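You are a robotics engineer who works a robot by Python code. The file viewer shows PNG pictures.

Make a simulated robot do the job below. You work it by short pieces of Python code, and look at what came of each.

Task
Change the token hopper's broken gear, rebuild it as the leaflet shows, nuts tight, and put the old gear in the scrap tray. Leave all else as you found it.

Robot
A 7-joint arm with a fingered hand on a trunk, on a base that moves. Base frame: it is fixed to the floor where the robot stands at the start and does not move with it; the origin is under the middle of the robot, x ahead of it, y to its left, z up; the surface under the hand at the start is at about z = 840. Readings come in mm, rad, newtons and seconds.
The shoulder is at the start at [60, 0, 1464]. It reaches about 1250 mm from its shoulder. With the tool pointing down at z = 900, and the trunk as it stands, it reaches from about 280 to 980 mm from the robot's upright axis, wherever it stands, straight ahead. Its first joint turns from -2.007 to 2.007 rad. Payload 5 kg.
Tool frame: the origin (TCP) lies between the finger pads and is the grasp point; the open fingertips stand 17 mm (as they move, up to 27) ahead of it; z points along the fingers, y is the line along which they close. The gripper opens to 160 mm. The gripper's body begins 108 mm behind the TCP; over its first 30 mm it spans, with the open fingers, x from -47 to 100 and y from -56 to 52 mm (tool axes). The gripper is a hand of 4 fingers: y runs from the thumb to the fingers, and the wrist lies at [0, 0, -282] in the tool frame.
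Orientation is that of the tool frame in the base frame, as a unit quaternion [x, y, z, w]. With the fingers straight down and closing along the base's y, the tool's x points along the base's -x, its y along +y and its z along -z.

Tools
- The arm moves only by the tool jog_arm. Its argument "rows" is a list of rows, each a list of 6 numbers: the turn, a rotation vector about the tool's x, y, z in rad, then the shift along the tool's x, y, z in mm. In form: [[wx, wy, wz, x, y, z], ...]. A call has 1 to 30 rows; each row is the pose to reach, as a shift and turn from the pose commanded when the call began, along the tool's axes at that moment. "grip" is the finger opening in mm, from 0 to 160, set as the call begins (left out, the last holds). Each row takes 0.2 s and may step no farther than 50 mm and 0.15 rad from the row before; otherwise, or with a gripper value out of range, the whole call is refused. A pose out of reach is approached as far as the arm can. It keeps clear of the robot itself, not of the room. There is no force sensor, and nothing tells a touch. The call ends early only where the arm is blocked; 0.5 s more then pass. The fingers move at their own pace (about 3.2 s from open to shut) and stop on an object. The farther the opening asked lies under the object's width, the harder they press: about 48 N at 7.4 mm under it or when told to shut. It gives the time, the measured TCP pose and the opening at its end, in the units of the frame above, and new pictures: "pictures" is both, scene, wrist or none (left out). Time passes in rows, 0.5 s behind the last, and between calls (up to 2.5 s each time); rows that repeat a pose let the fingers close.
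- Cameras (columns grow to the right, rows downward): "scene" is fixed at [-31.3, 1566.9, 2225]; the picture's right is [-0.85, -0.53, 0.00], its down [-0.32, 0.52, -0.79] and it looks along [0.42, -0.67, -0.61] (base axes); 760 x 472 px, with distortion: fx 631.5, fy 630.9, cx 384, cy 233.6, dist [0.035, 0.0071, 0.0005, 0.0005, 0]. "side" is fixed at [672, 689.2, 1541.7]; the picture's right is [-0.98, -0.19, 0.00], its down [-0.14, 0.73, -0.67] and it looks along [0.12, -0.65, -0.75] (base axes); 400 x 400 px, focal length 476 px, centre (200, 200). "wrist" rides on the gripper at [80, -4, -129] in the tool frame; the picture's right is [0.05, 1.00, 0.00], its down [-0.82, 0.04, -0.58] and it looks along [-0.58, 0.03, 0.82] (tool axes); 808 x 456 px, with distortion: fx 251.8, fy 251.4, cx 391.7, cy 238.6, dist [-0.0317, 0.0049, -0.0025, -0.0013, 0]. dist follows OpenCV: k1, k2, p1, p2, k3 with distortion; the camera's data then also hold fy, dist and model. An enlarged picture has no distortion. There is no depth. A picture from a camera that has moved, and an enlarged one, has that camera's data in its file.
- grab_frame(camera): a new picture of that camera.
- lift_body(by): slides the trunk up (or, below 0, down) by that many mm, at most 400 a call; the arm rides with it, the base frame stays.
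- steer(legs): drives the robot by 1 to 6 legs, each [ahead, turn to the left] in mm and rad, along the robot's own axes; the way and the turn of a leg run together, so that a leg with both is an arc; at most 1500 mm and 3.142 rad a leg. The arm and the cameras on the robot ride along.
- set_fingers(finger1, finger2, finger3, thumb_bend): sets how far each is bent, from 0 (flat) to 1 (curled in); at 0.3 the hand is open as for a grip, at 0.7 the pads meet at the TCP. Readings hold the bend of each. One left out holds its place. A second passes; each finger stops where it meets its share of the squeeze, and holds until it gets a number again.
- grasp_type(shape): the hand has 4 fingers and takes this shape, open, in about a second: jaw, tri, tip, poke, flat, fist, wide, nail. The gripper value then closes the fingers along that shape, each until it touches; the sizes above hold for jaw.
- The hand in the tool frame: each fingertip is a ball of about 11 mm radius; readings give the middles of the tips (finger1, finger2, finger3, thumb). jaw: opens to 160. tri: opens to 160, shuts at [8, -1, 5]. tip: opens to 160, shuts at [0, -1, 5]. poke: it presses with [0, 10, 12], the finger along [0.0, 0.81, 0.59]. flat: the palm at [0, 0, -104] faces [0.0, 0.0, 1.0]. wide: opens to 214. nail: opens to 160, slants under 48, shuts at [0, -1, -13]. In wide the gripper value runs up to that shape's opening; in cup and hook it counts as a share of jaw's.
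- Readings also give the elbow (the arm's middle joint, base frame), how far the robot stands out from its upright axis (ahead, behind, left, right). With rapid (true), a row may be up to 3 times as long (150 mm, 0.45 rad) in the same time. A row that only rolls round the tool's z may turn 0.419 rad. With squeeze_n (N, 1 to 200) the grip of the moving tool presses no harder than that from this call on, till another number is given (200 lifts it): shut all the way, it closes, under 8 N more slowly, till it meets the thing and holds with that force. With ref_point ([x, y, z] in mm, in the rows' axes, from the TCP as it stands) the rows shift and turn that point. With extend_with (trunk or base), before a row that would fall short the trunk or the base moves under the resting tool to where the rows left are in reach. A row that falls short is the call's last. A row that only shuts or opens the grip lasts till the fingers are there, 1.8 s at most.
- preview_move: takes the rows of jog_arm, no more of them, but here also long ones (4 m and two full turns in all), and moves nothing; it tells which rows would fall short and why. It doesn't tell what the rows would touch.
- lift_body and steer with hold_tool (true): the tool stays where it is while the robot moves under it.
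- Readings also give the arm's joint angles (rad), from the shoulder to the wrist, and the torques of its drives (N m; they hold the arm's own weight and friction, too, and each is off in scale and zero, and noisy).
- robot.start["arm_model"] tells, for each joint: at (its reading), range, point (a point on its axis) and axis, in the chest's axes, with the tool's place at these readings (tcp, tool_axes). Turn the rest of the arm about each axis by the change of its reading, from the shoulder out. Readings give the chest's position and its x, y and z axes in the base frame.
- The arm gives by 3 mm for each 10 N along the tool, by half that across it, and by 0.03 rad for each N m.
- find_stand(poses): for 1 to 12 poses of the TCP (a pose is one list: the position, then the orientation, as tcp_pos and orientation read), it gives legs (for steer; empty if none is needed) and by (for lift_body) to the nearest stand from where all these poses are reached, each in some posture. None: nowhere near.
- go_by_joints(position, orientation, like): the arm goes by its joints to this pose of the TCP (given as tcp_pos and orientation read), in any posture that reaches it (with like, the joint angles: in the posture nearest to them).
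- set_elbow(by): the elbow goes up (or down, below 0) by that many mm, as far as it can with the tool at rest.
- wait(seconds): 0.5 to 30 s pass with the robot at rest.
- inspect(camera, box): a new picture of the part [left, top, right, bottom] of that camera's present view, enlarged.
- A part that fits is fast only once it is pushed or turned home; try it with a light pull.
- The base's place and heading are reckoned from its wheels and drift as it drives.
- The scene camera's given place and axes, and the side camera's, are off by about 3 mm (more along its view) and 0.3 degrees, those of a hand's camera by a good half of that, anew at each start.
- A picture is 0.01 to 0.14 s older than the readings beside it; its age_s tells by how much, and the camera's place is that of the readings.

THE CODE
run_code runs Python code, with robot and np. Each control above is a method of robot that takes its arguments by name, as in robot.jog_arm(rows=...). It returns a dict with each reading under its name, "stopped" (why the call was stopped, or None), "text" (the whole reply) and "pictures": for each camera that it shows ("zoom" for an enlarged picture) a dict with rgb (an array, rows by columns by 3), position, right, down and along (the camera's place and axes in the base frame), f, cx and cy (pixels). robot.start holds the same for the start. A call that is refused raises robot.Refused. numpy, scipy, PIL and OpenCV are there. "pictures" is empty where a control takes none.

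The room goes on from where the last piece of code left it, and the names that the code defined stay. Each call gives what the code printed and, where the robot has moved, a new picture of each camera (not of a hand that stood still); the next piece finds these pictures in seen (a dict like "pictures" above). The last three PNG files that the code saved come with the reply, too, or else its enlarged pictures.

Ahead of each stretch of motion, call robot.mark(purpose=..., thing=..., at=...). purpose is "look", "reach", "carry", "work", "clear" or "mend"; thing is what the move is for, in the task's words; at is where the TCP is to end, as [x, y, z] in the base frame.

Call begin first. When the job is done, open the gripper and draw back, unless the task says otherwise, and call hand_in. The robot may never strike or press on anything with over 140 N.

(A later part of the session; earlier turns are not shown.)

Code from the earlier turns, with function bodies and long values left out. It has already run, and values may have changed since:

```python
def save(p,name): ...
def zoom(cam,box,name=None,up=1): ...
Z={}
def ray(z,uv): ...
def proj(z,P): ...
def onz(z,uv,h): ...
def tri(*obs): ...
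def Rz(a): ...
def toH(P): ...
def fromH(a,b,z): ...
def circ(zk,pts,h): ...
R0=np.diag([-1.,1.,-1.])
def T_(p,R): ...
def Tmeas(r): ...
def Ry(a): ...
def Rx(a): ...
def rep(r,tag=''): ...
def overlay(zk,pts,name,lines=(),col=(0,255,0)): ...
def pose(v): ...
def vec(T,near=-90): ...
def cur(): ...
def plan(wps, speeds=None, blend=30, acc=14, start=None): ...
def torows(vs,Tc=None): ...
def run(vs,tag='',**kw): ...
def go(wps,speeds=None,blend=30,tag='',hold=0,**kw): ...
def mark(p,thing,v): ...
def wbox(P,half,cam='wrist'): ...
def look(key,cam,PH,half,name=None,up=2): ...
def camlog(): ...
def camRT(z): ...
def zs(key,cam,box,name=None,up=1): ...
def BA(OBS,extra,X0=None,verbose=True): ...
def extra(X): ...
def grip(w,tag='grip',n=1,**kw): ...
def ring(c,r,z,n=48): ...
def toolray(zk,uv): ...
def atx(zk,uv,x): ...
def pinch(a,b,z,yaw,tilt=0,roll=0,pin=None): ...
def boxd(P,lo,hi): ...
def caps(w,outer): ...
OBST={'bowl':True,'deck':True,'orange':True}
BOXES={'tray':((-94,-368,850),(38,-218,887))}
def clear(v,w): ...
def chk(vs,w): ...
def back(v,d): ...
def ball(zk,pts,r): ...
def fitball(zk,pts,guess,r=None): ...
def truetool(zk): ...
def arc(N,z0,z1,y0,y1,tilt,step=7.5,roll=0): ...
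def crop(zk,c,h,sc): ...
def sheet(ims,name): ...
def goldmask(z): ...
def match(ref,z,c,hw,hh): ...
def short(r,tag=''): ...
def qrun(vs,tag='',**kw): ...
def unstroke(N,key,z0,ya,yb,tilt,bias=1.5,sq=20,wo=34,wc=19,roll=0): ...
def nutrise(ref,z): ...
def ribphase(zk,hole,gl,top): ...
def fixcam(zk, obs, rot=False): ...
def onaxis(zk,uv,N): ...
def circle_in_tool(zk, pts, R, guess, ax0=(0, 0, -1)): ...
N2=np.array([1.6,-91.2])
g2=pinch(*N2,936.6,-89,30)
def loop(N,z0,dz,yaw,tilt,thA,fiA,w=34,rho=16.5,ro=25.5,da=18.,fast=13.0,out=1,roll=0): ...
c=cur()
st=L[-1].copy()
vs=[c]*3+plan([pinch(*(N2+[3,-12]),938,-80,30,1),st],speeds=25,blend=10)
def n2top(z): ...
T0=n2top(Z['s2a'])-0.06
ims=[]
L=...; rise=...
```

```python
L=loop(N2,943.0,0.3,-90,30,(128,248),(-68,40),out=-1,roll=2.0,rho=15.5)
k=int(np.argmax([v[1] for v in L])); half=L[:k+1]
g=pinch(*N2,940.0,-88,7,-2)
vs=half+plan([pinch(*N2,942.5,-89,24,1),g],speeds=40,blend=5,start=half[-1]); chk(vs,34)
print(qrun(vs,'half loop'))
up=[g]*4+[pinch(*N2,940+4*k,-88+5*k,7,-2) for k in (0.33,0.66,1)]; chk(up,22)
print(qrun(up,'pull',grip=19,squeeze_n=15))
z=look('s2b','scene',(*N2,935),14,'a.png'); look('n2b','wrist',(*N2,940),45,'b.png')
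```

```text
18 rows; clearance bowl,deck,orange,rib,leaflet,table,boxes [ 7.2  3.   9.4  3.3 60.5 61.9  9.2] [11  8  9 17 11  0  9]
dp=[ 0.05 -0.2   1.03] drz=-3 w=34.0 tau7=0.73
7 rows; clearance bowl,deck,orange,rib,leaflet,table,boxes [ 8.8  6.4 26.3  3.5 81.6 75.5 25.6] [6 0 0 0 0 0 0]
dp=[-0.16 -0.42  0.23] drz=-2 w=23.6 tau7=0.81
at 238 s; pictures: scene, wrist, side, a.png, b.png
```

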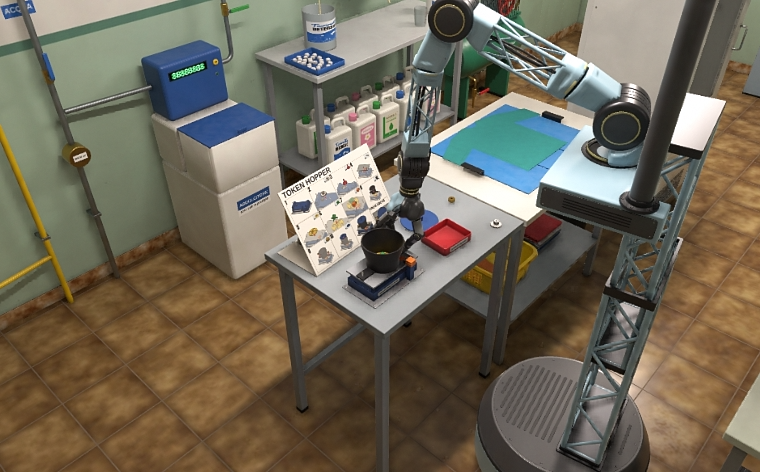

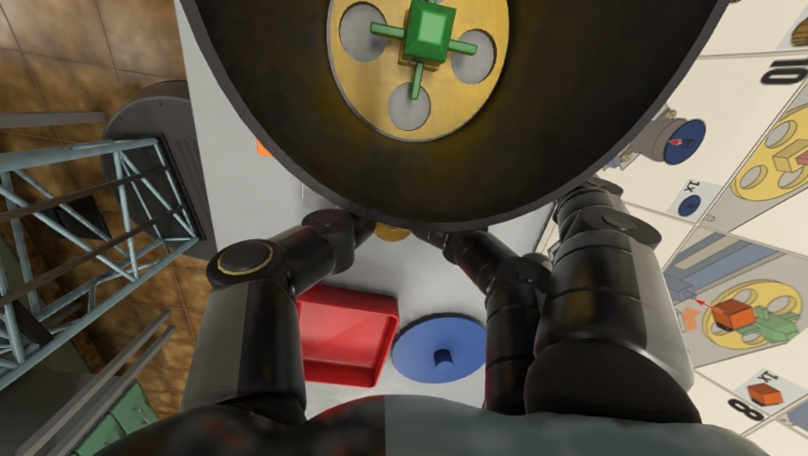

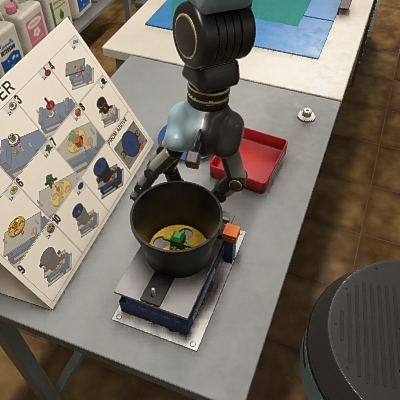

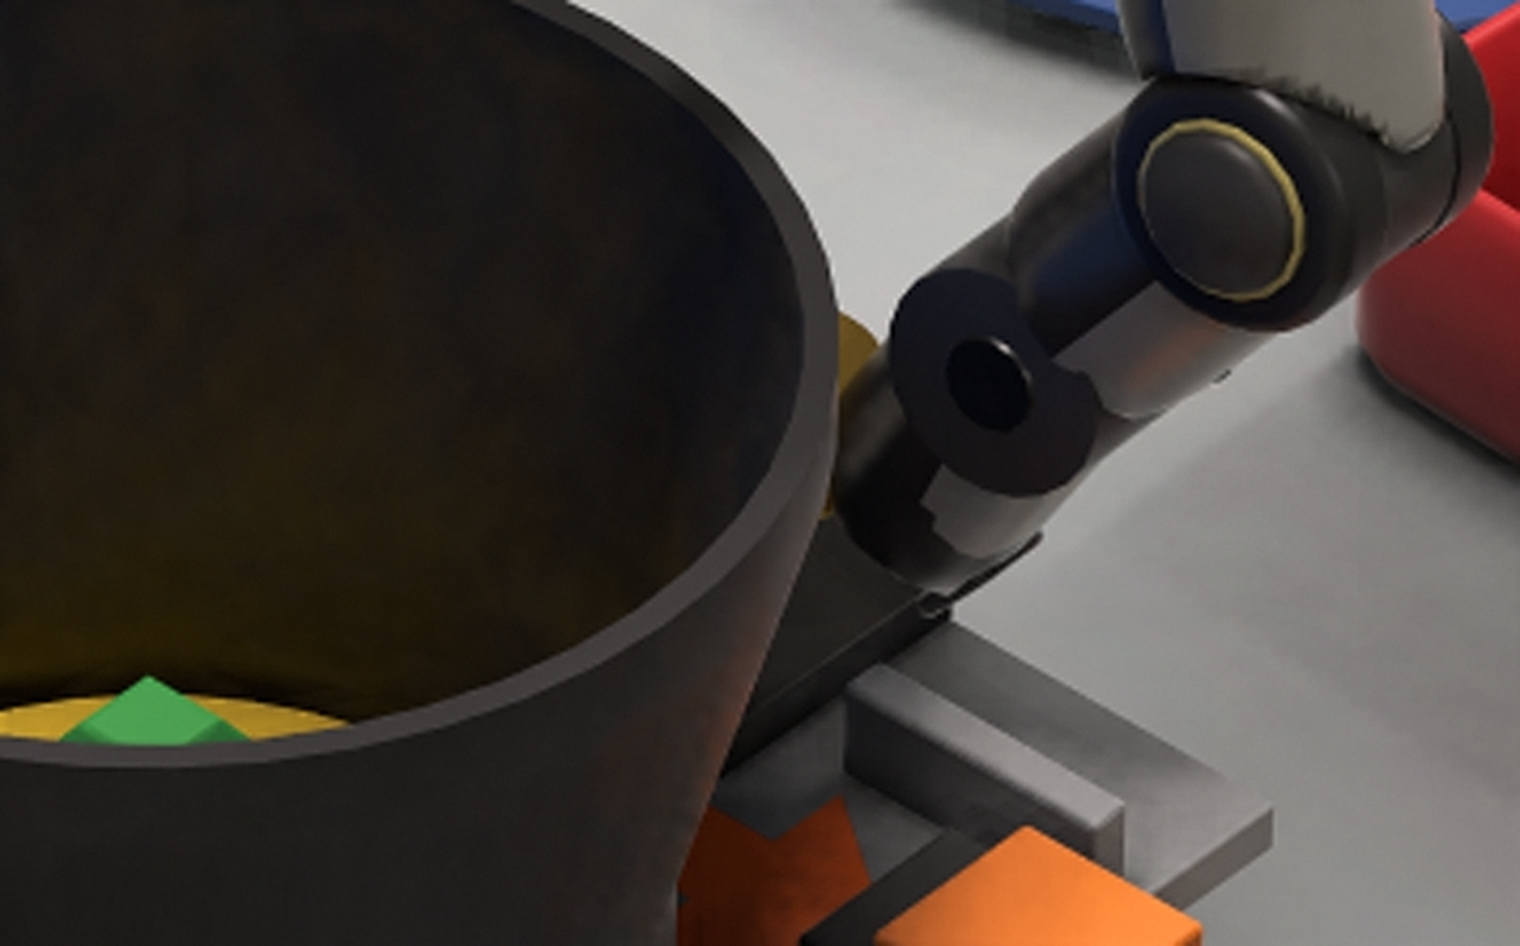

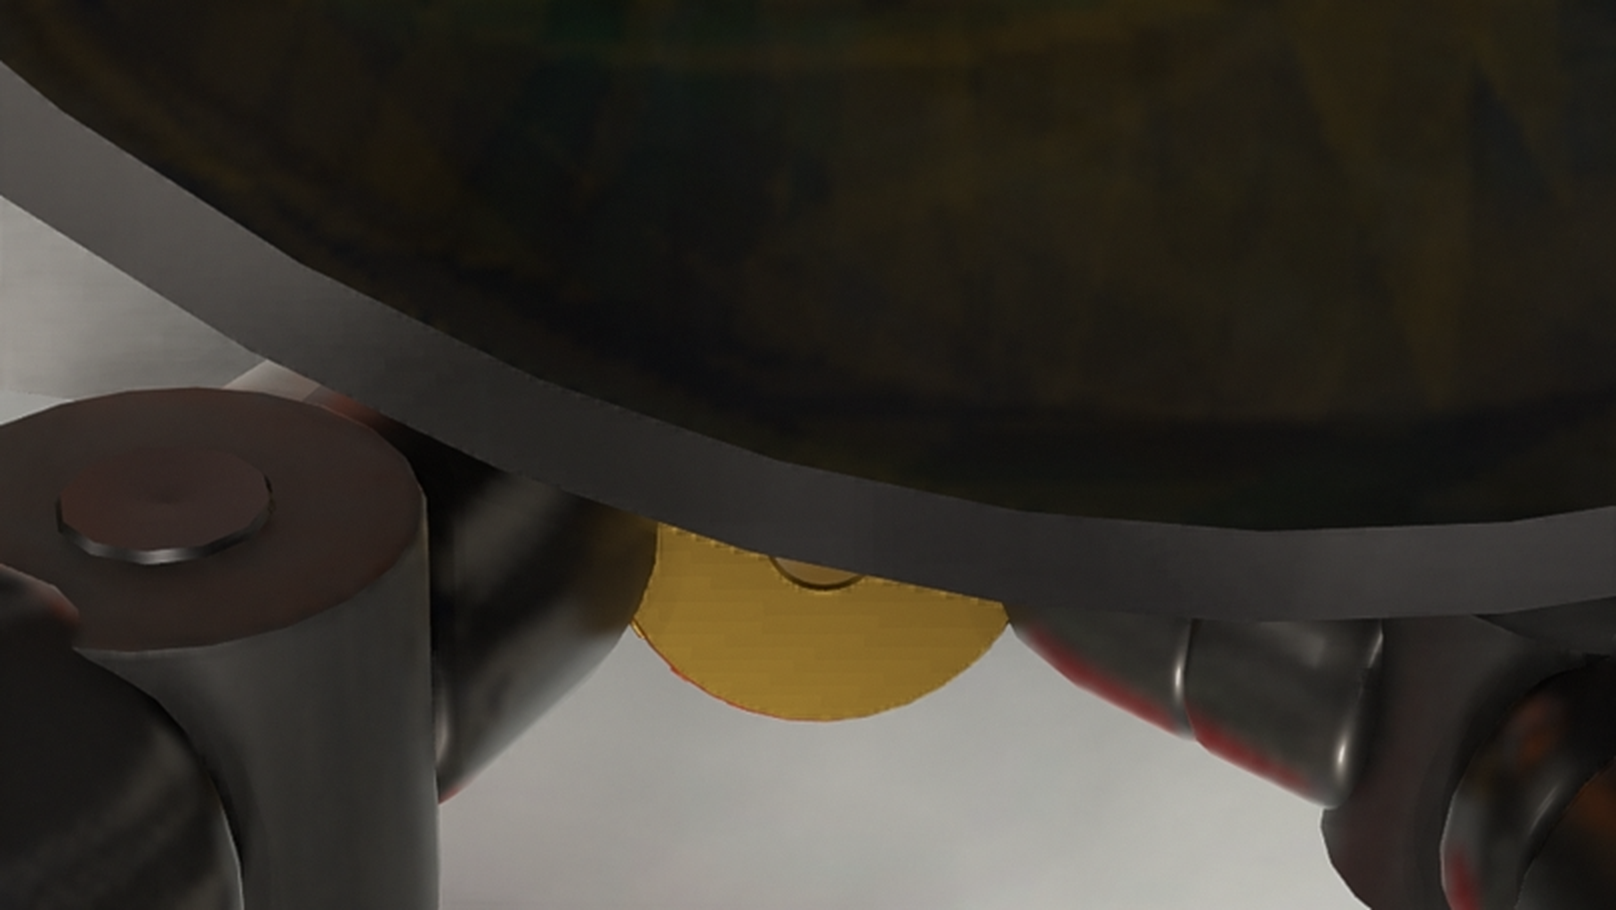

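```python
NP2=pinch(-16,-498,863.6,-55,7,-2)
a=NP2.copy(); a[2]+=55
vs=plan([pinch(*N2,962,-83,7,-2),pinch(0,-135,985,-83,7,-2),pinch(-10,-330,975,-68,7,-2),a,NP2],speeds=[9,30,45,45,16],blend=[6,25,80,25]); chk(vs,22)
mark('carry','right nut',NP2)
run(vs,'nut2 down'); camlog()
look('pa','wrist',(-16,-498,860),45,'a.png')
look('pb','side',(-16,-498,860),33,'b.png',2.5)
```

```text
16 rows; clearance bowl,deck,orange,rib,leaflet,table,boxes [11.1 18.  32.4 14.6 86.1 -0.9 31.8] [ 0  0  0  0  0 15  0]
[nut2 down] t=241.4 H=[ -15.29 -498.96  870.3 ] dpH=[ 0.54 -0.46  2.53] drH(mrad)=[ 0.45  0.7  -8.83] w=23.6 stop=None
    tips [[30.4, 98.7, 2.2], [0.1, 21.4, 4.7], [-30.3, 98.8, 3.0], [0.5, -21.1, 2.8]] 
    q [0.571, 1.208, 0.051, 1.929, 0.506, 0.101, -1.473] tau [1.48, -38.93, -0.88, -1.54, 0.5, 0.14, 0.67] chest z 1471.8
cam in tool(meas) [  80.59   -4.19 -127.9 ] in cmd [  80.2    -3.31 -130.53]
at 241 s; pictures: scene, wrist, side, a.png, b.png
```

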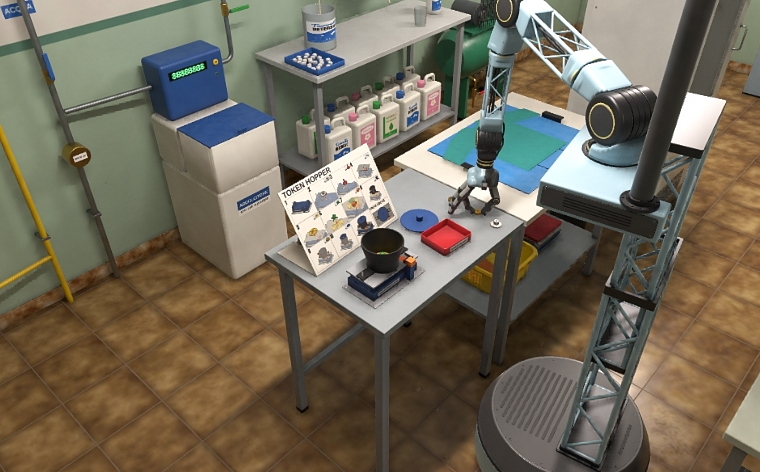

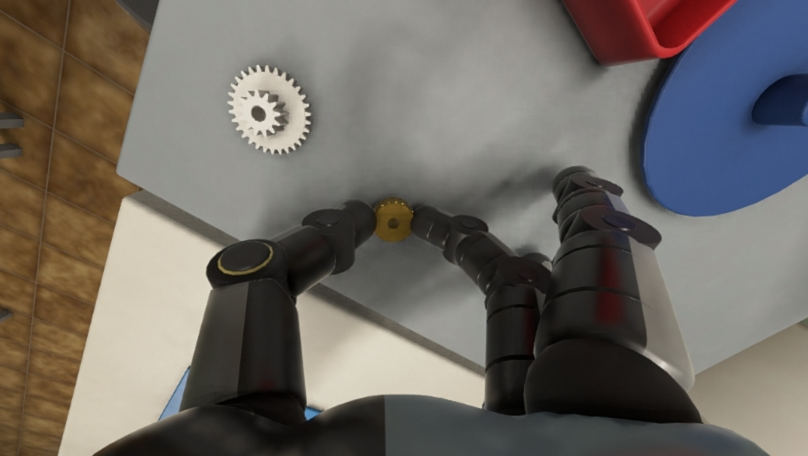

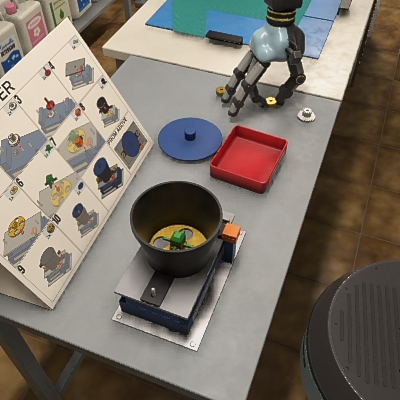

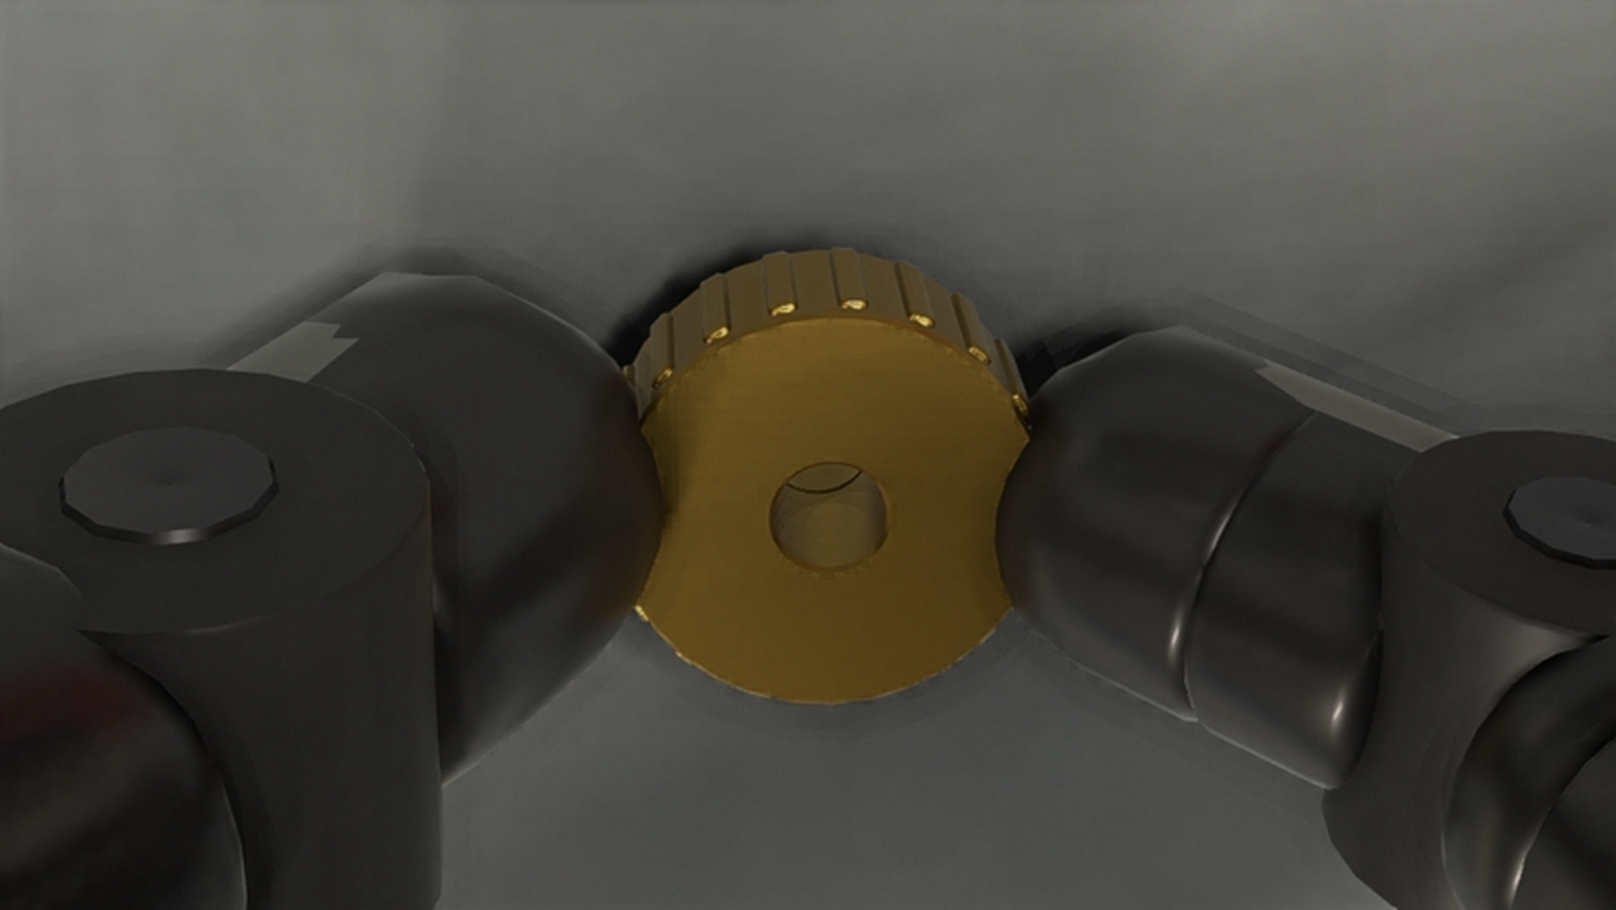

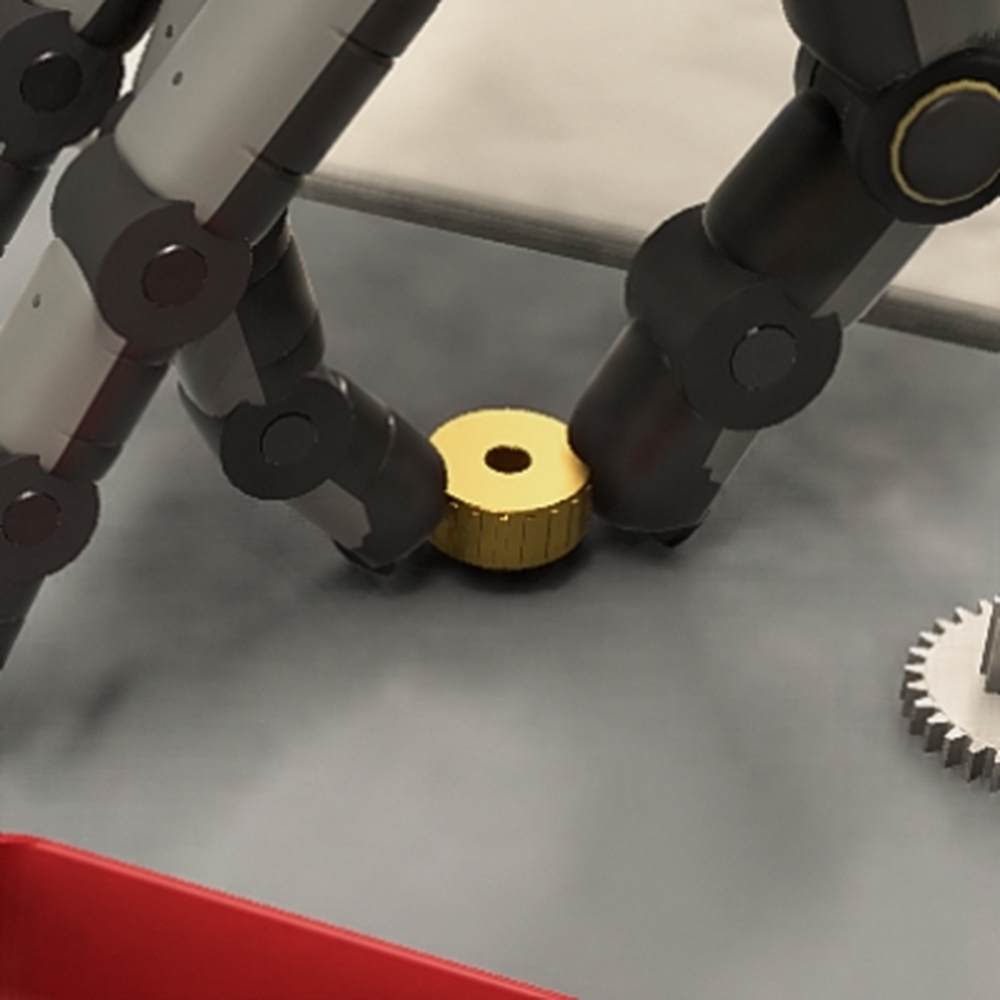

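```python
zs('wg','wrist',[195,58,370,158],'c.png',2)
c=cur()
mark('clear','right nut',c+np.array([0,0,40,0,0,0]))
vs=[c]*3+plan([c+np.array([0,0,70,0,0,0]),(0,-190,1062,-82),(1.5,0.7,1052,-90)],speeds=[25,45,45],blend=[35,90]); chk(vs,60)
print(qrun(vs[:3],'release',grip=40))
mark('reach','hopper bowl',vs[-1])
run(vs[3:],'over bowl',grip=130)
rep(robot.grasp_type(shape='jaw'),'jaw'); camlog()
zs('w9','wrist',[200,0,600,226],'a.png',2)
look('sc9','scene',(0,-498,860),30,'b.png')
```

```text
20 rows; clearance bowl,deck,orange,rib,leaflet,table,boxes [ 28.  115.1 101.3 112.8 123.5  -0.9  37.5] [19 19 17 16 10  0  0]
dp=[ 1.44 -0.9   1.63] drz=2 w=40.5 tau7=0.76
[over bowl] t=247.4 H=[   2.7     1.24 1052.6 ] dpH=[1.2  0.54 0.6 ] drH(mrad)=[ 1.54 -1.28 -1.22] w=129.7 stop=None
    tips [[30.3, 124.6, -14.9], [0.4, 74.8, 6.0], [-30.7, 123.2, -13.8], [-0.2, -77.9, 3.8]] 
    q [-0.681, 0.923, -0.311, 1.892, 0.635, 0.424, 0.082] tau [1.96, -40.71, -7.75, -6.94, 0.49, -0.21, 0.71] chest z 1471.1
[jaw] t=248.3 H=[   2.67    0.82 1052.5 ] dpH=[1.17 0.12 0.5 ] drH(mrad)=[ 1.54 -1.28 -1.22] w=158.8 stop=None
    tips [[29.2, 91.9, 5.6], [0.2, 89.9, 6.3], [-30.0, 91.3, 5.6], [0.0, -92.5, 3.6]] 
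    q [-0.679, 0.922, -0.309, 1.894, 0.637, 0.422, 0.08] tau [1.51, -40.34, -7.49, -7.26, 0.42, -0.17, 0.74] chest z 1471.1
cam in tool(meas) [  79.67   -4.31 -128.18] in cmd [  79.6   -3.2 -128.8]
at 248 s; pictures: scene, wrist, side, c.png, a.png, b.png
```

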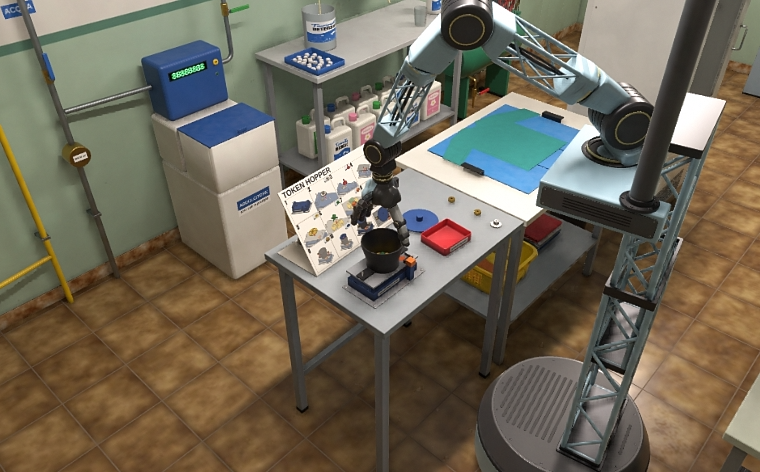

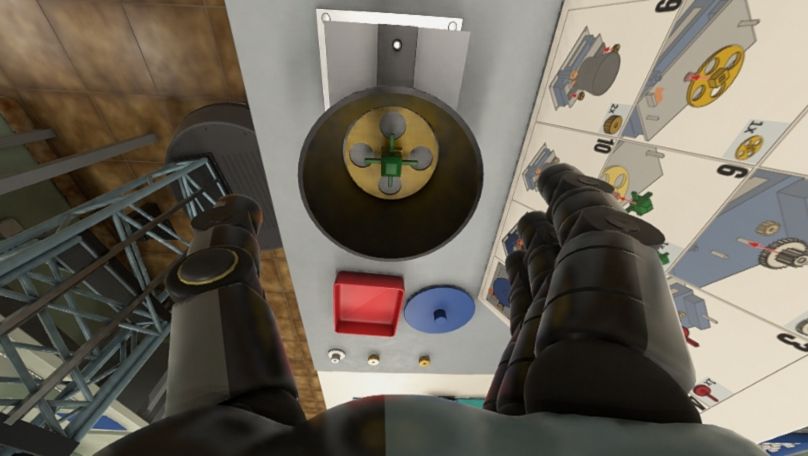

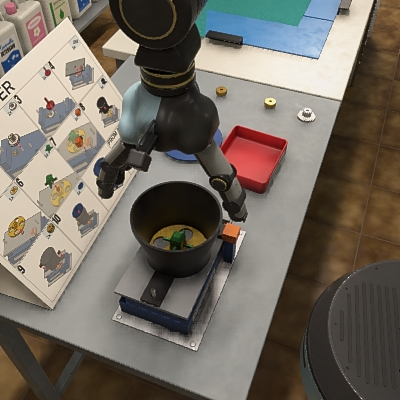

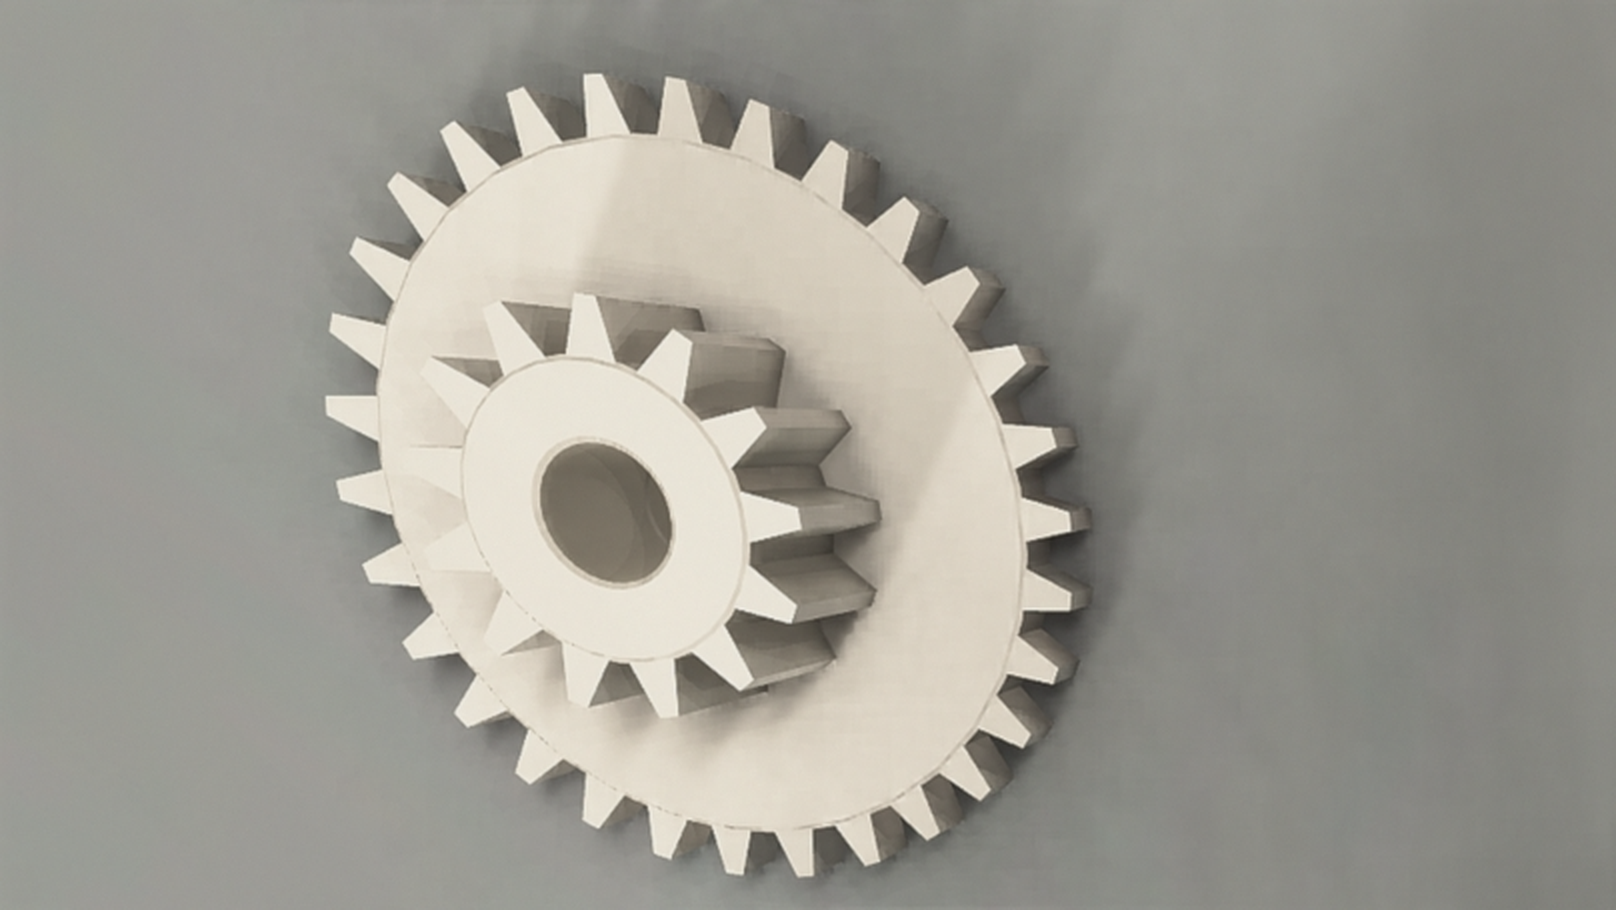

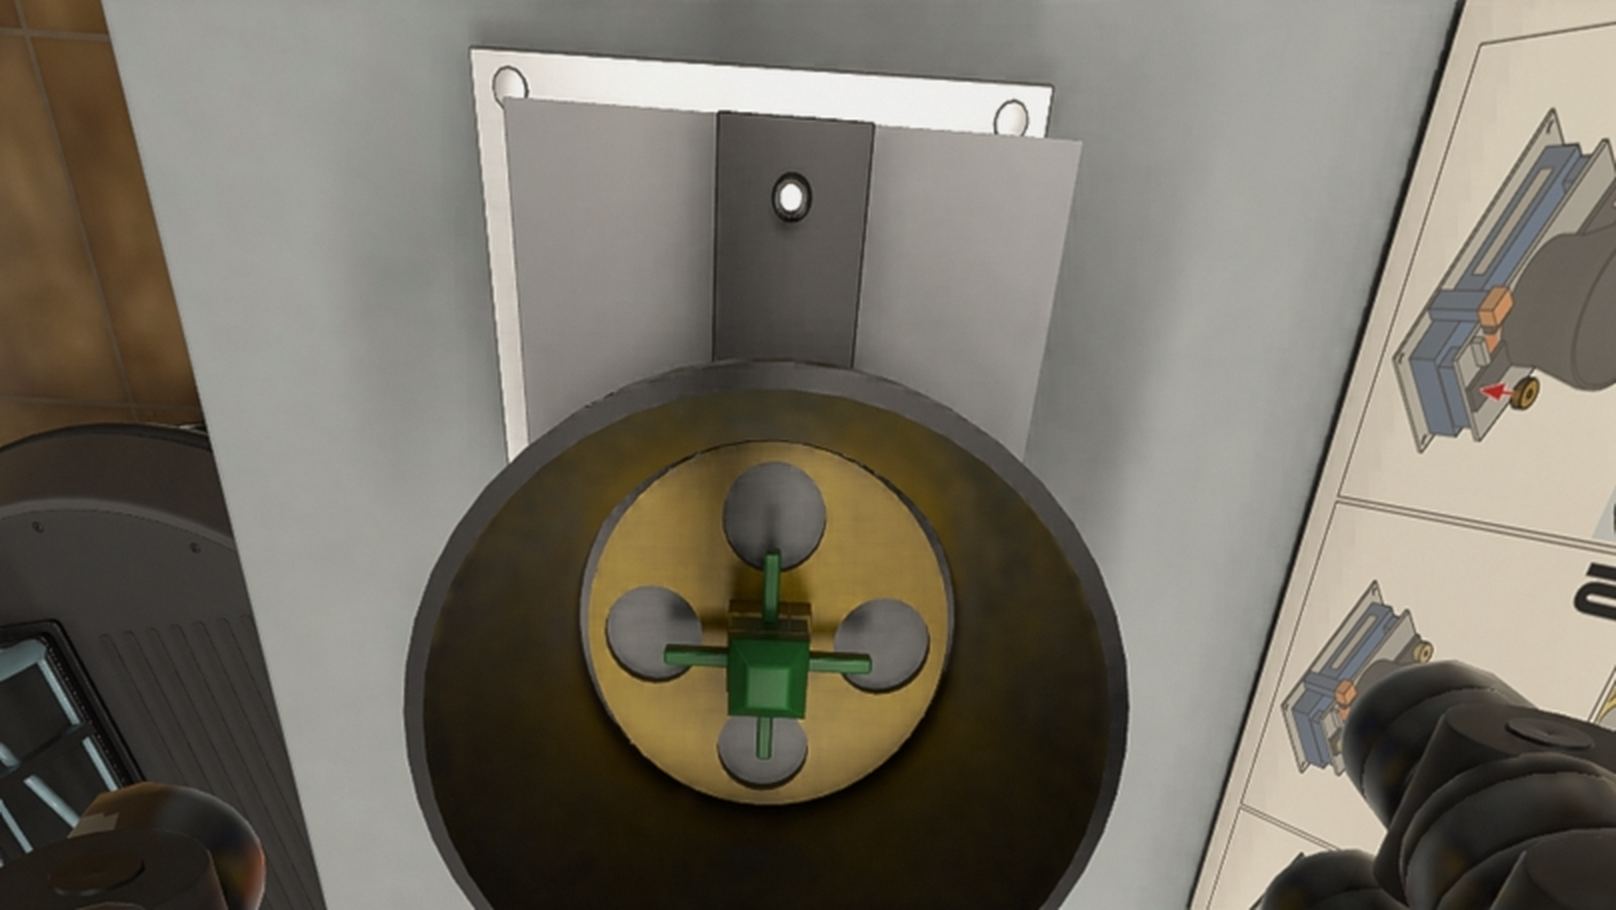

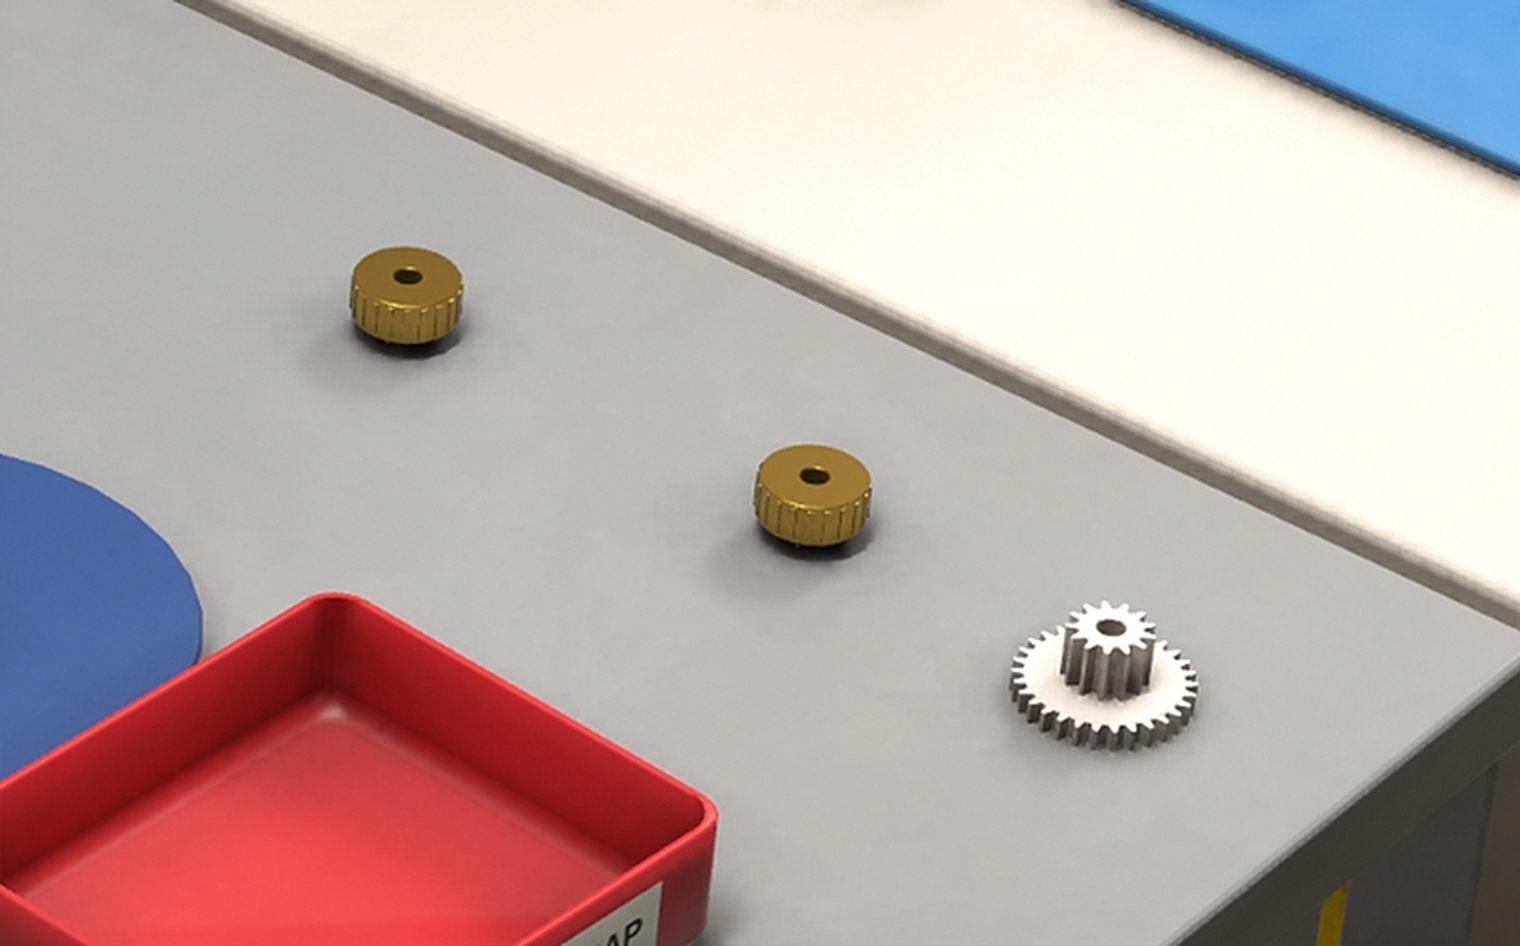

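```python
print('nuts',toH(onz('sc9',(408,275),867.2)),toH(onz('sc9',(815,476),867.2)),toH(onz('sc9',(1111,628),870.7)))
gb=np.array([0.6,0.6,1000.5,-90,0,0])
mark('reach','hopper bowl',gb)
go([gb],speeds=20,tag='at bowl',grip=154)
grip(115,'grip bowl',squeeze_n=22)
zs('wb0','wrist',[0,0,808,456],'a.png',2); zs('wb0e','wrist',[310,0,480,96],None,2)
mark('carry','hopper bowl',(0.6,0.6,1025))
go([gb+np.array([0,0,24,0,0,0])],speeds=7,tag='bowl up')
zs('wb1e','wrist',[310,0,480,96],'b.png',2)
look('scb1','scene',(0,0,960),36,'c.png')
```

```text
nuts [ 106.23 -498.74  867.2 ] [ -15.53 -496.95  867.2 ] [-103.68 -489.63  870.7 ]
[at bowl] t=249.6 H=[   1.31    2.09 1001.6 ] dpH=[0.71 1.49 1.1 ] drH(mrad)=[ 1.54 -1.28 -1.22] w=153.4 stop=None
    tips [[30.1, 87.8, 6.1], [0.2, 88.4, 5.7], [-29.4, 87.0, 6.6], [-0.3, -88.8, 3.5]] 
    q [-0.639, 1.007, -0.255, 1.861, 0.656, 0.358, 0.061] tau [1.64, -41.69, -6.9, -6.13, 0.55, -0.25, 0.72] chest z 1471.1
[grip bowl] t=251.1 H=[   1.73    2.07 1001.9 ] dpH=[1.13 1.47 1.4 ] drH(mrad)=[ 0.    0.   -1.22] w=127.9 stop=None
    tips [[30.4, 70.0, 7.4], [0.2, 76.5, 5.9], [-29.5, 68.5, 7.9], [-0.6, -77.4, 5.5]] 
    q [-0.637, 1.007, -0.255, 1.859, 0.656, 0.361, 0.061] tau [0.89, -41.2, -6.52, -5.69, 0.57, -0.11, 0.75] chest z 1471.1
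[bowl up] t=252.3 H=[   2.56    1.41 1026.7 ] dpH=[1.96 0.81 2.2 ] drH(mrad)=[ 1.54 -1.28 -1.22] w=126.3 stop=None
    tips [[30.4, 71.4, 7.7], [0.2, 76.5, 5.9], [-30.2, 70.1, 6.4], [-0.6, -77.4, 5.5]] 
    q [-0.653, 0.965, -0.274, 1.88, 0.641, 0.384, 0.073] tau [1.05, -40.58, -7.64, -7.5, 0.44, -0.14, 0.76] chest z 1471.1
at 252 s; pictures: scene, wrist, side, a.png, b.png, c.png
```

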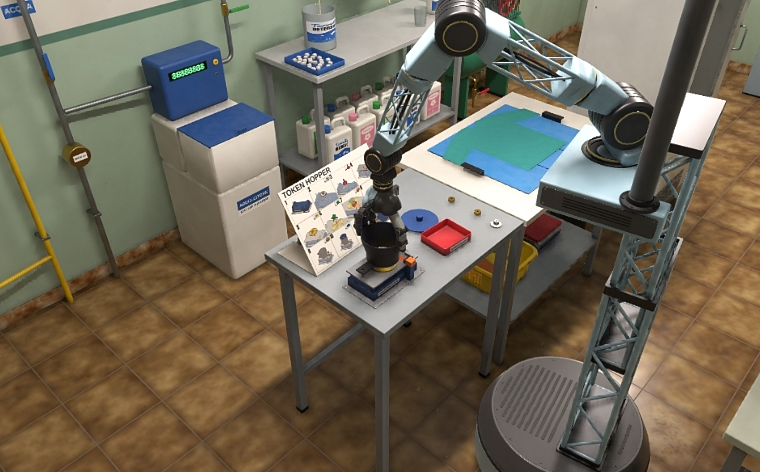

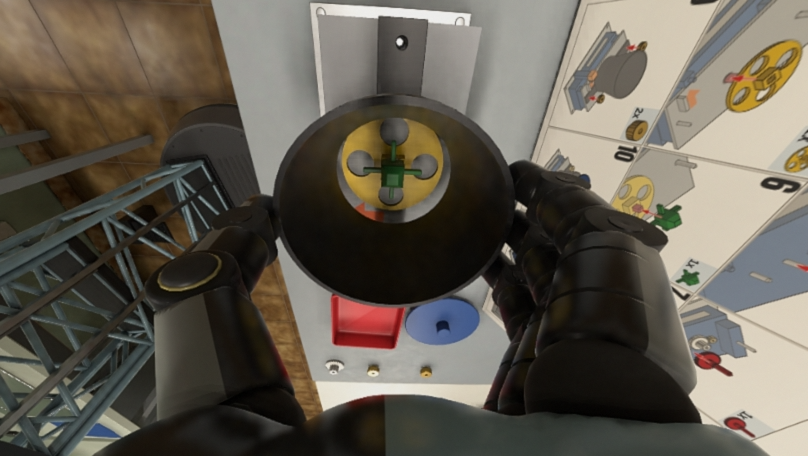

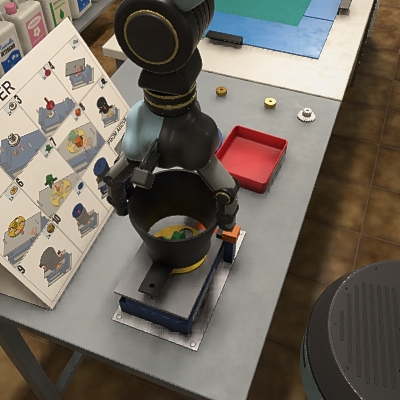

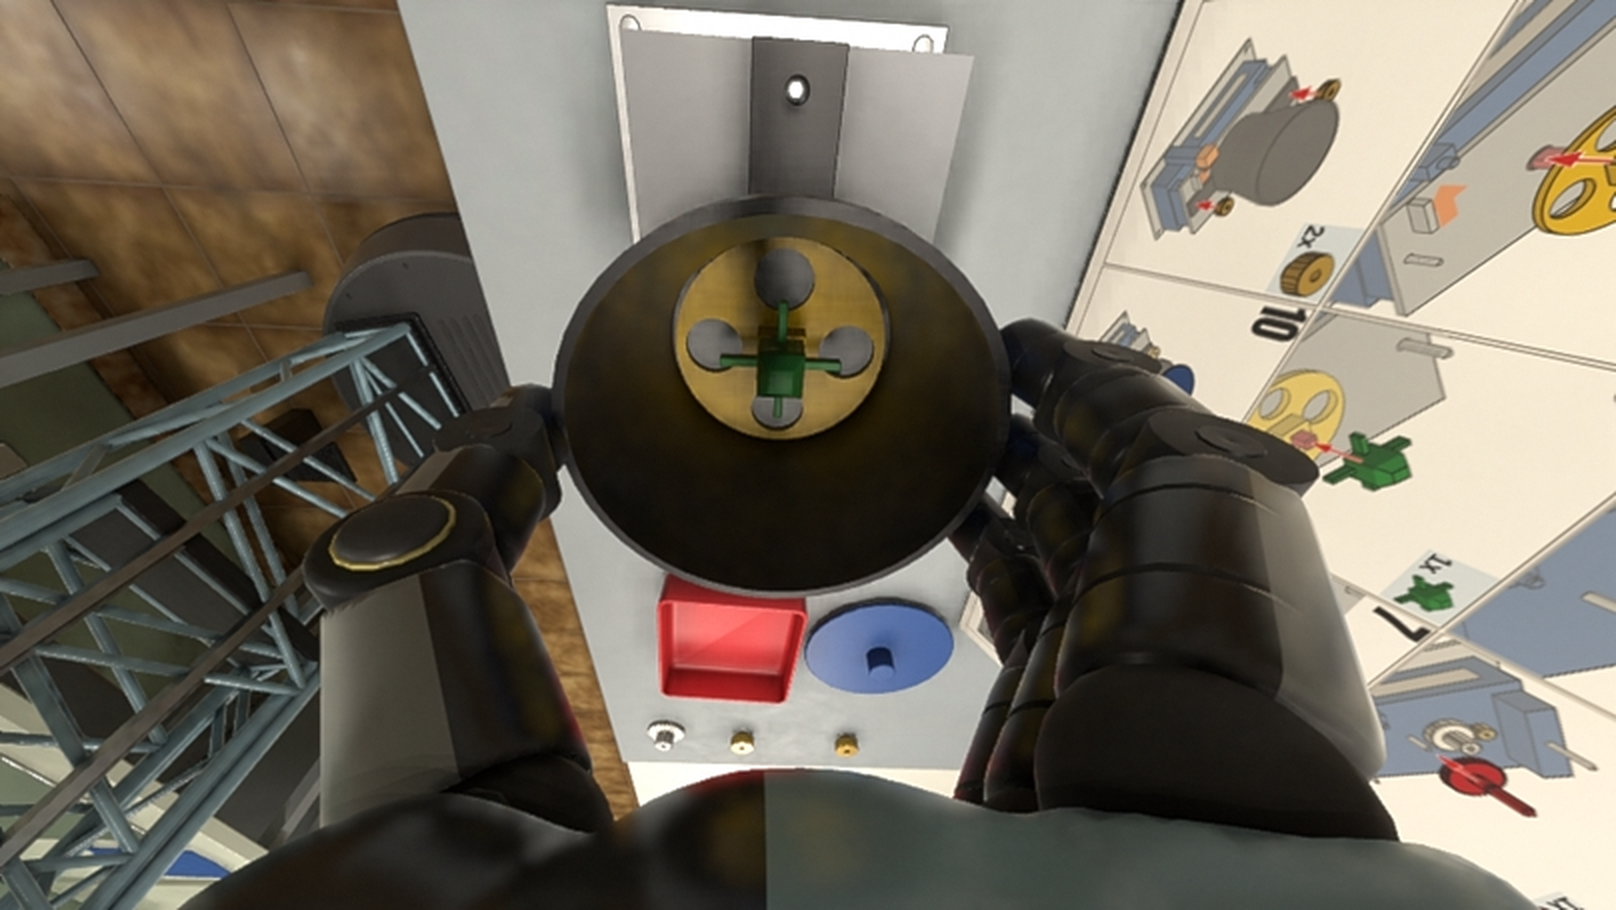

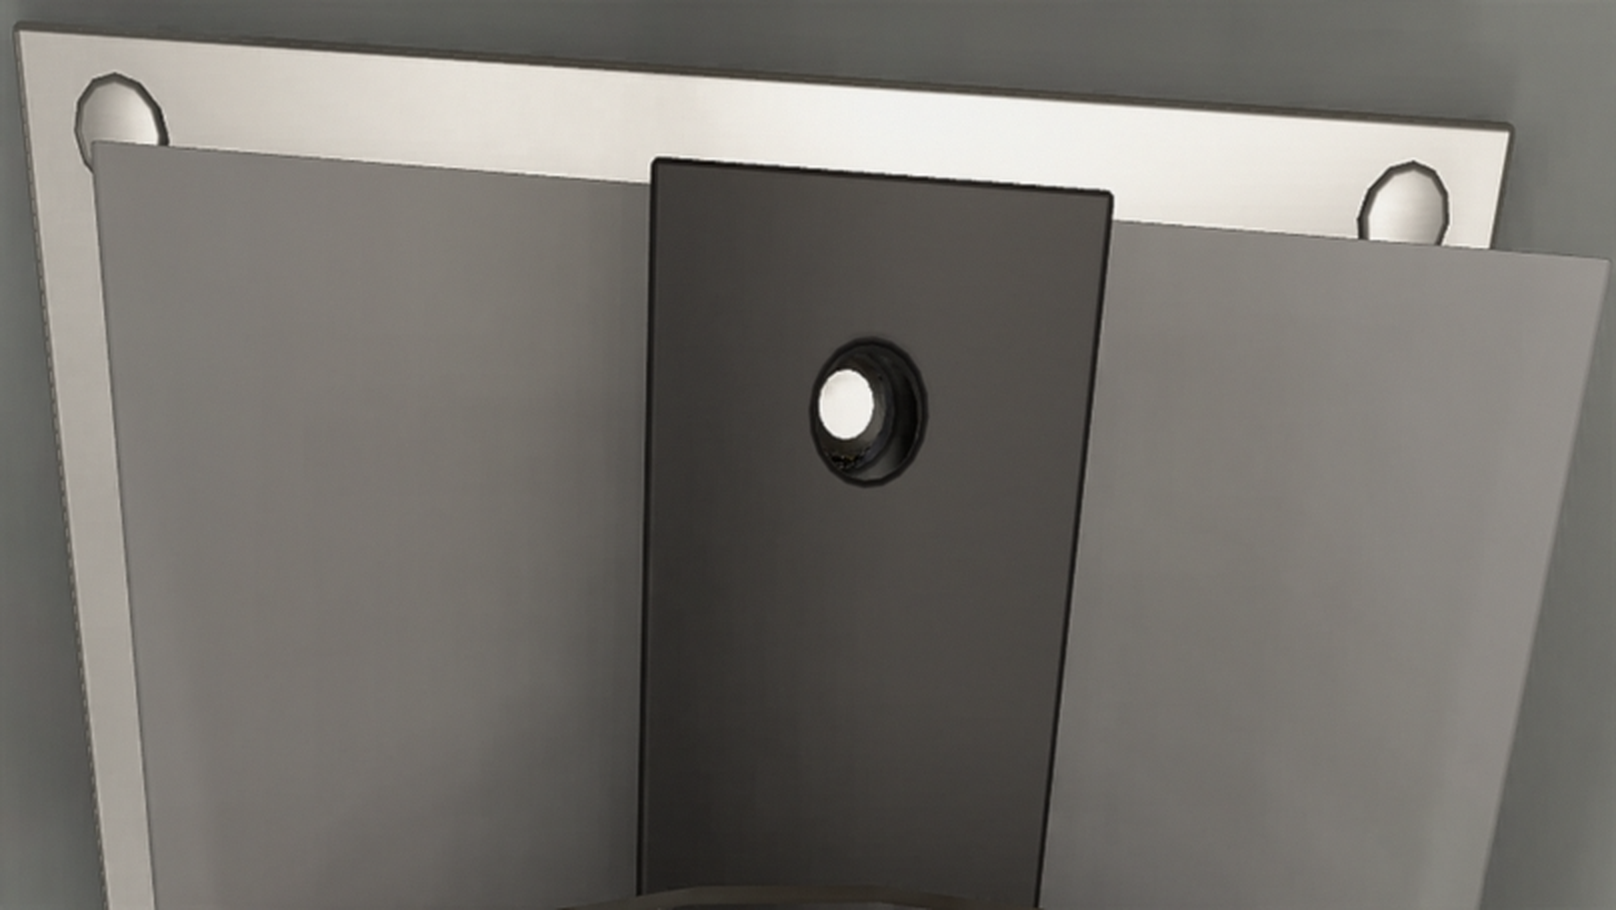

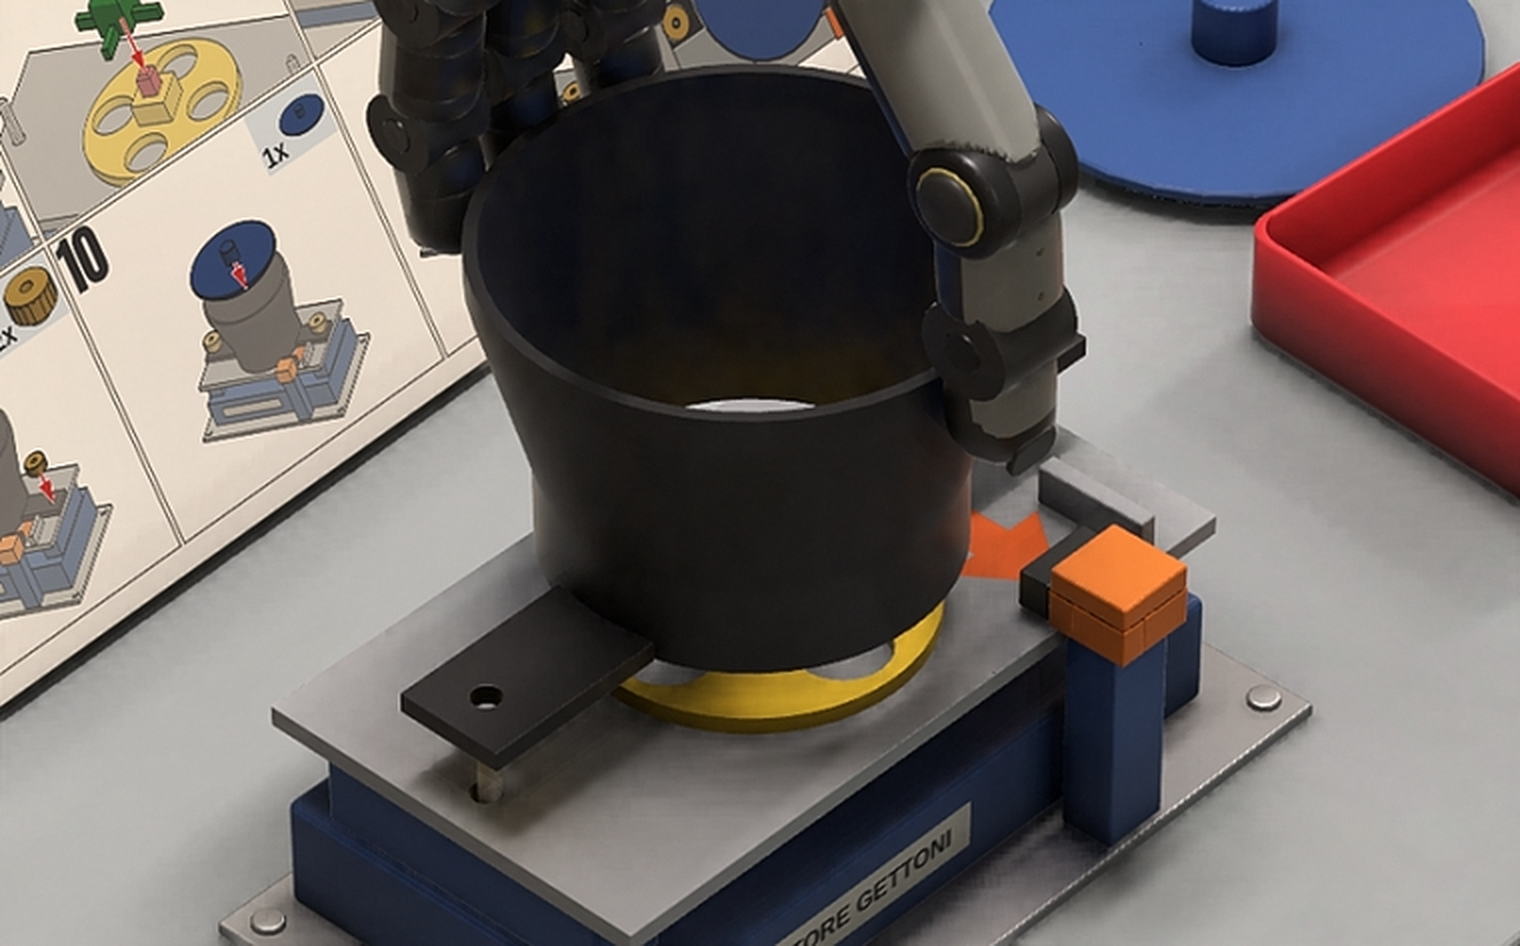

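```python
BOWLP=np.array([255,-440,934.0,-90,0,0])
mark('carry','hopper bowl',BOWLP)
go([(0.6,0.6,1082,-90),(90,-330,1082,-90),(255,-440,995,-90),BOWLP],speeds=[22,45,45,16],blend=[14,90,30],tag='bowl down')
look('scb2','scene',(255,-440,900),45,'a.png')
OBST['bowl']=False
look('sch','scene',(0,0,920),32,'b.png'); look('sih','side',(0,-10,925),50,'c.png',3)
```

```text
[bowl down] t=256.7 H=[ 254.13 -438.85  934.8 ] dpH=[-0.87  1.15  0.8 ] drH(mrad)=[-1.54  1.28  0.33] w=127.0 stop=None
    tips [[28.8, 69.5, 7.2], [0.2, 76.5, 5.9], [-29.7, 69.1, 8.1], [-0.6, -77.4, 5.5]] 
    q [0.11, 1.265, -0.286, 1.363, 0.506, 0.585, -0.447] tau [2.16, -49.38, -7.77, -9.9, 0.54, -0.2, 0.72] chest z 1469.5
at 257 s; pictures: scene, wrist, side, a.png, b.png, c.png
```

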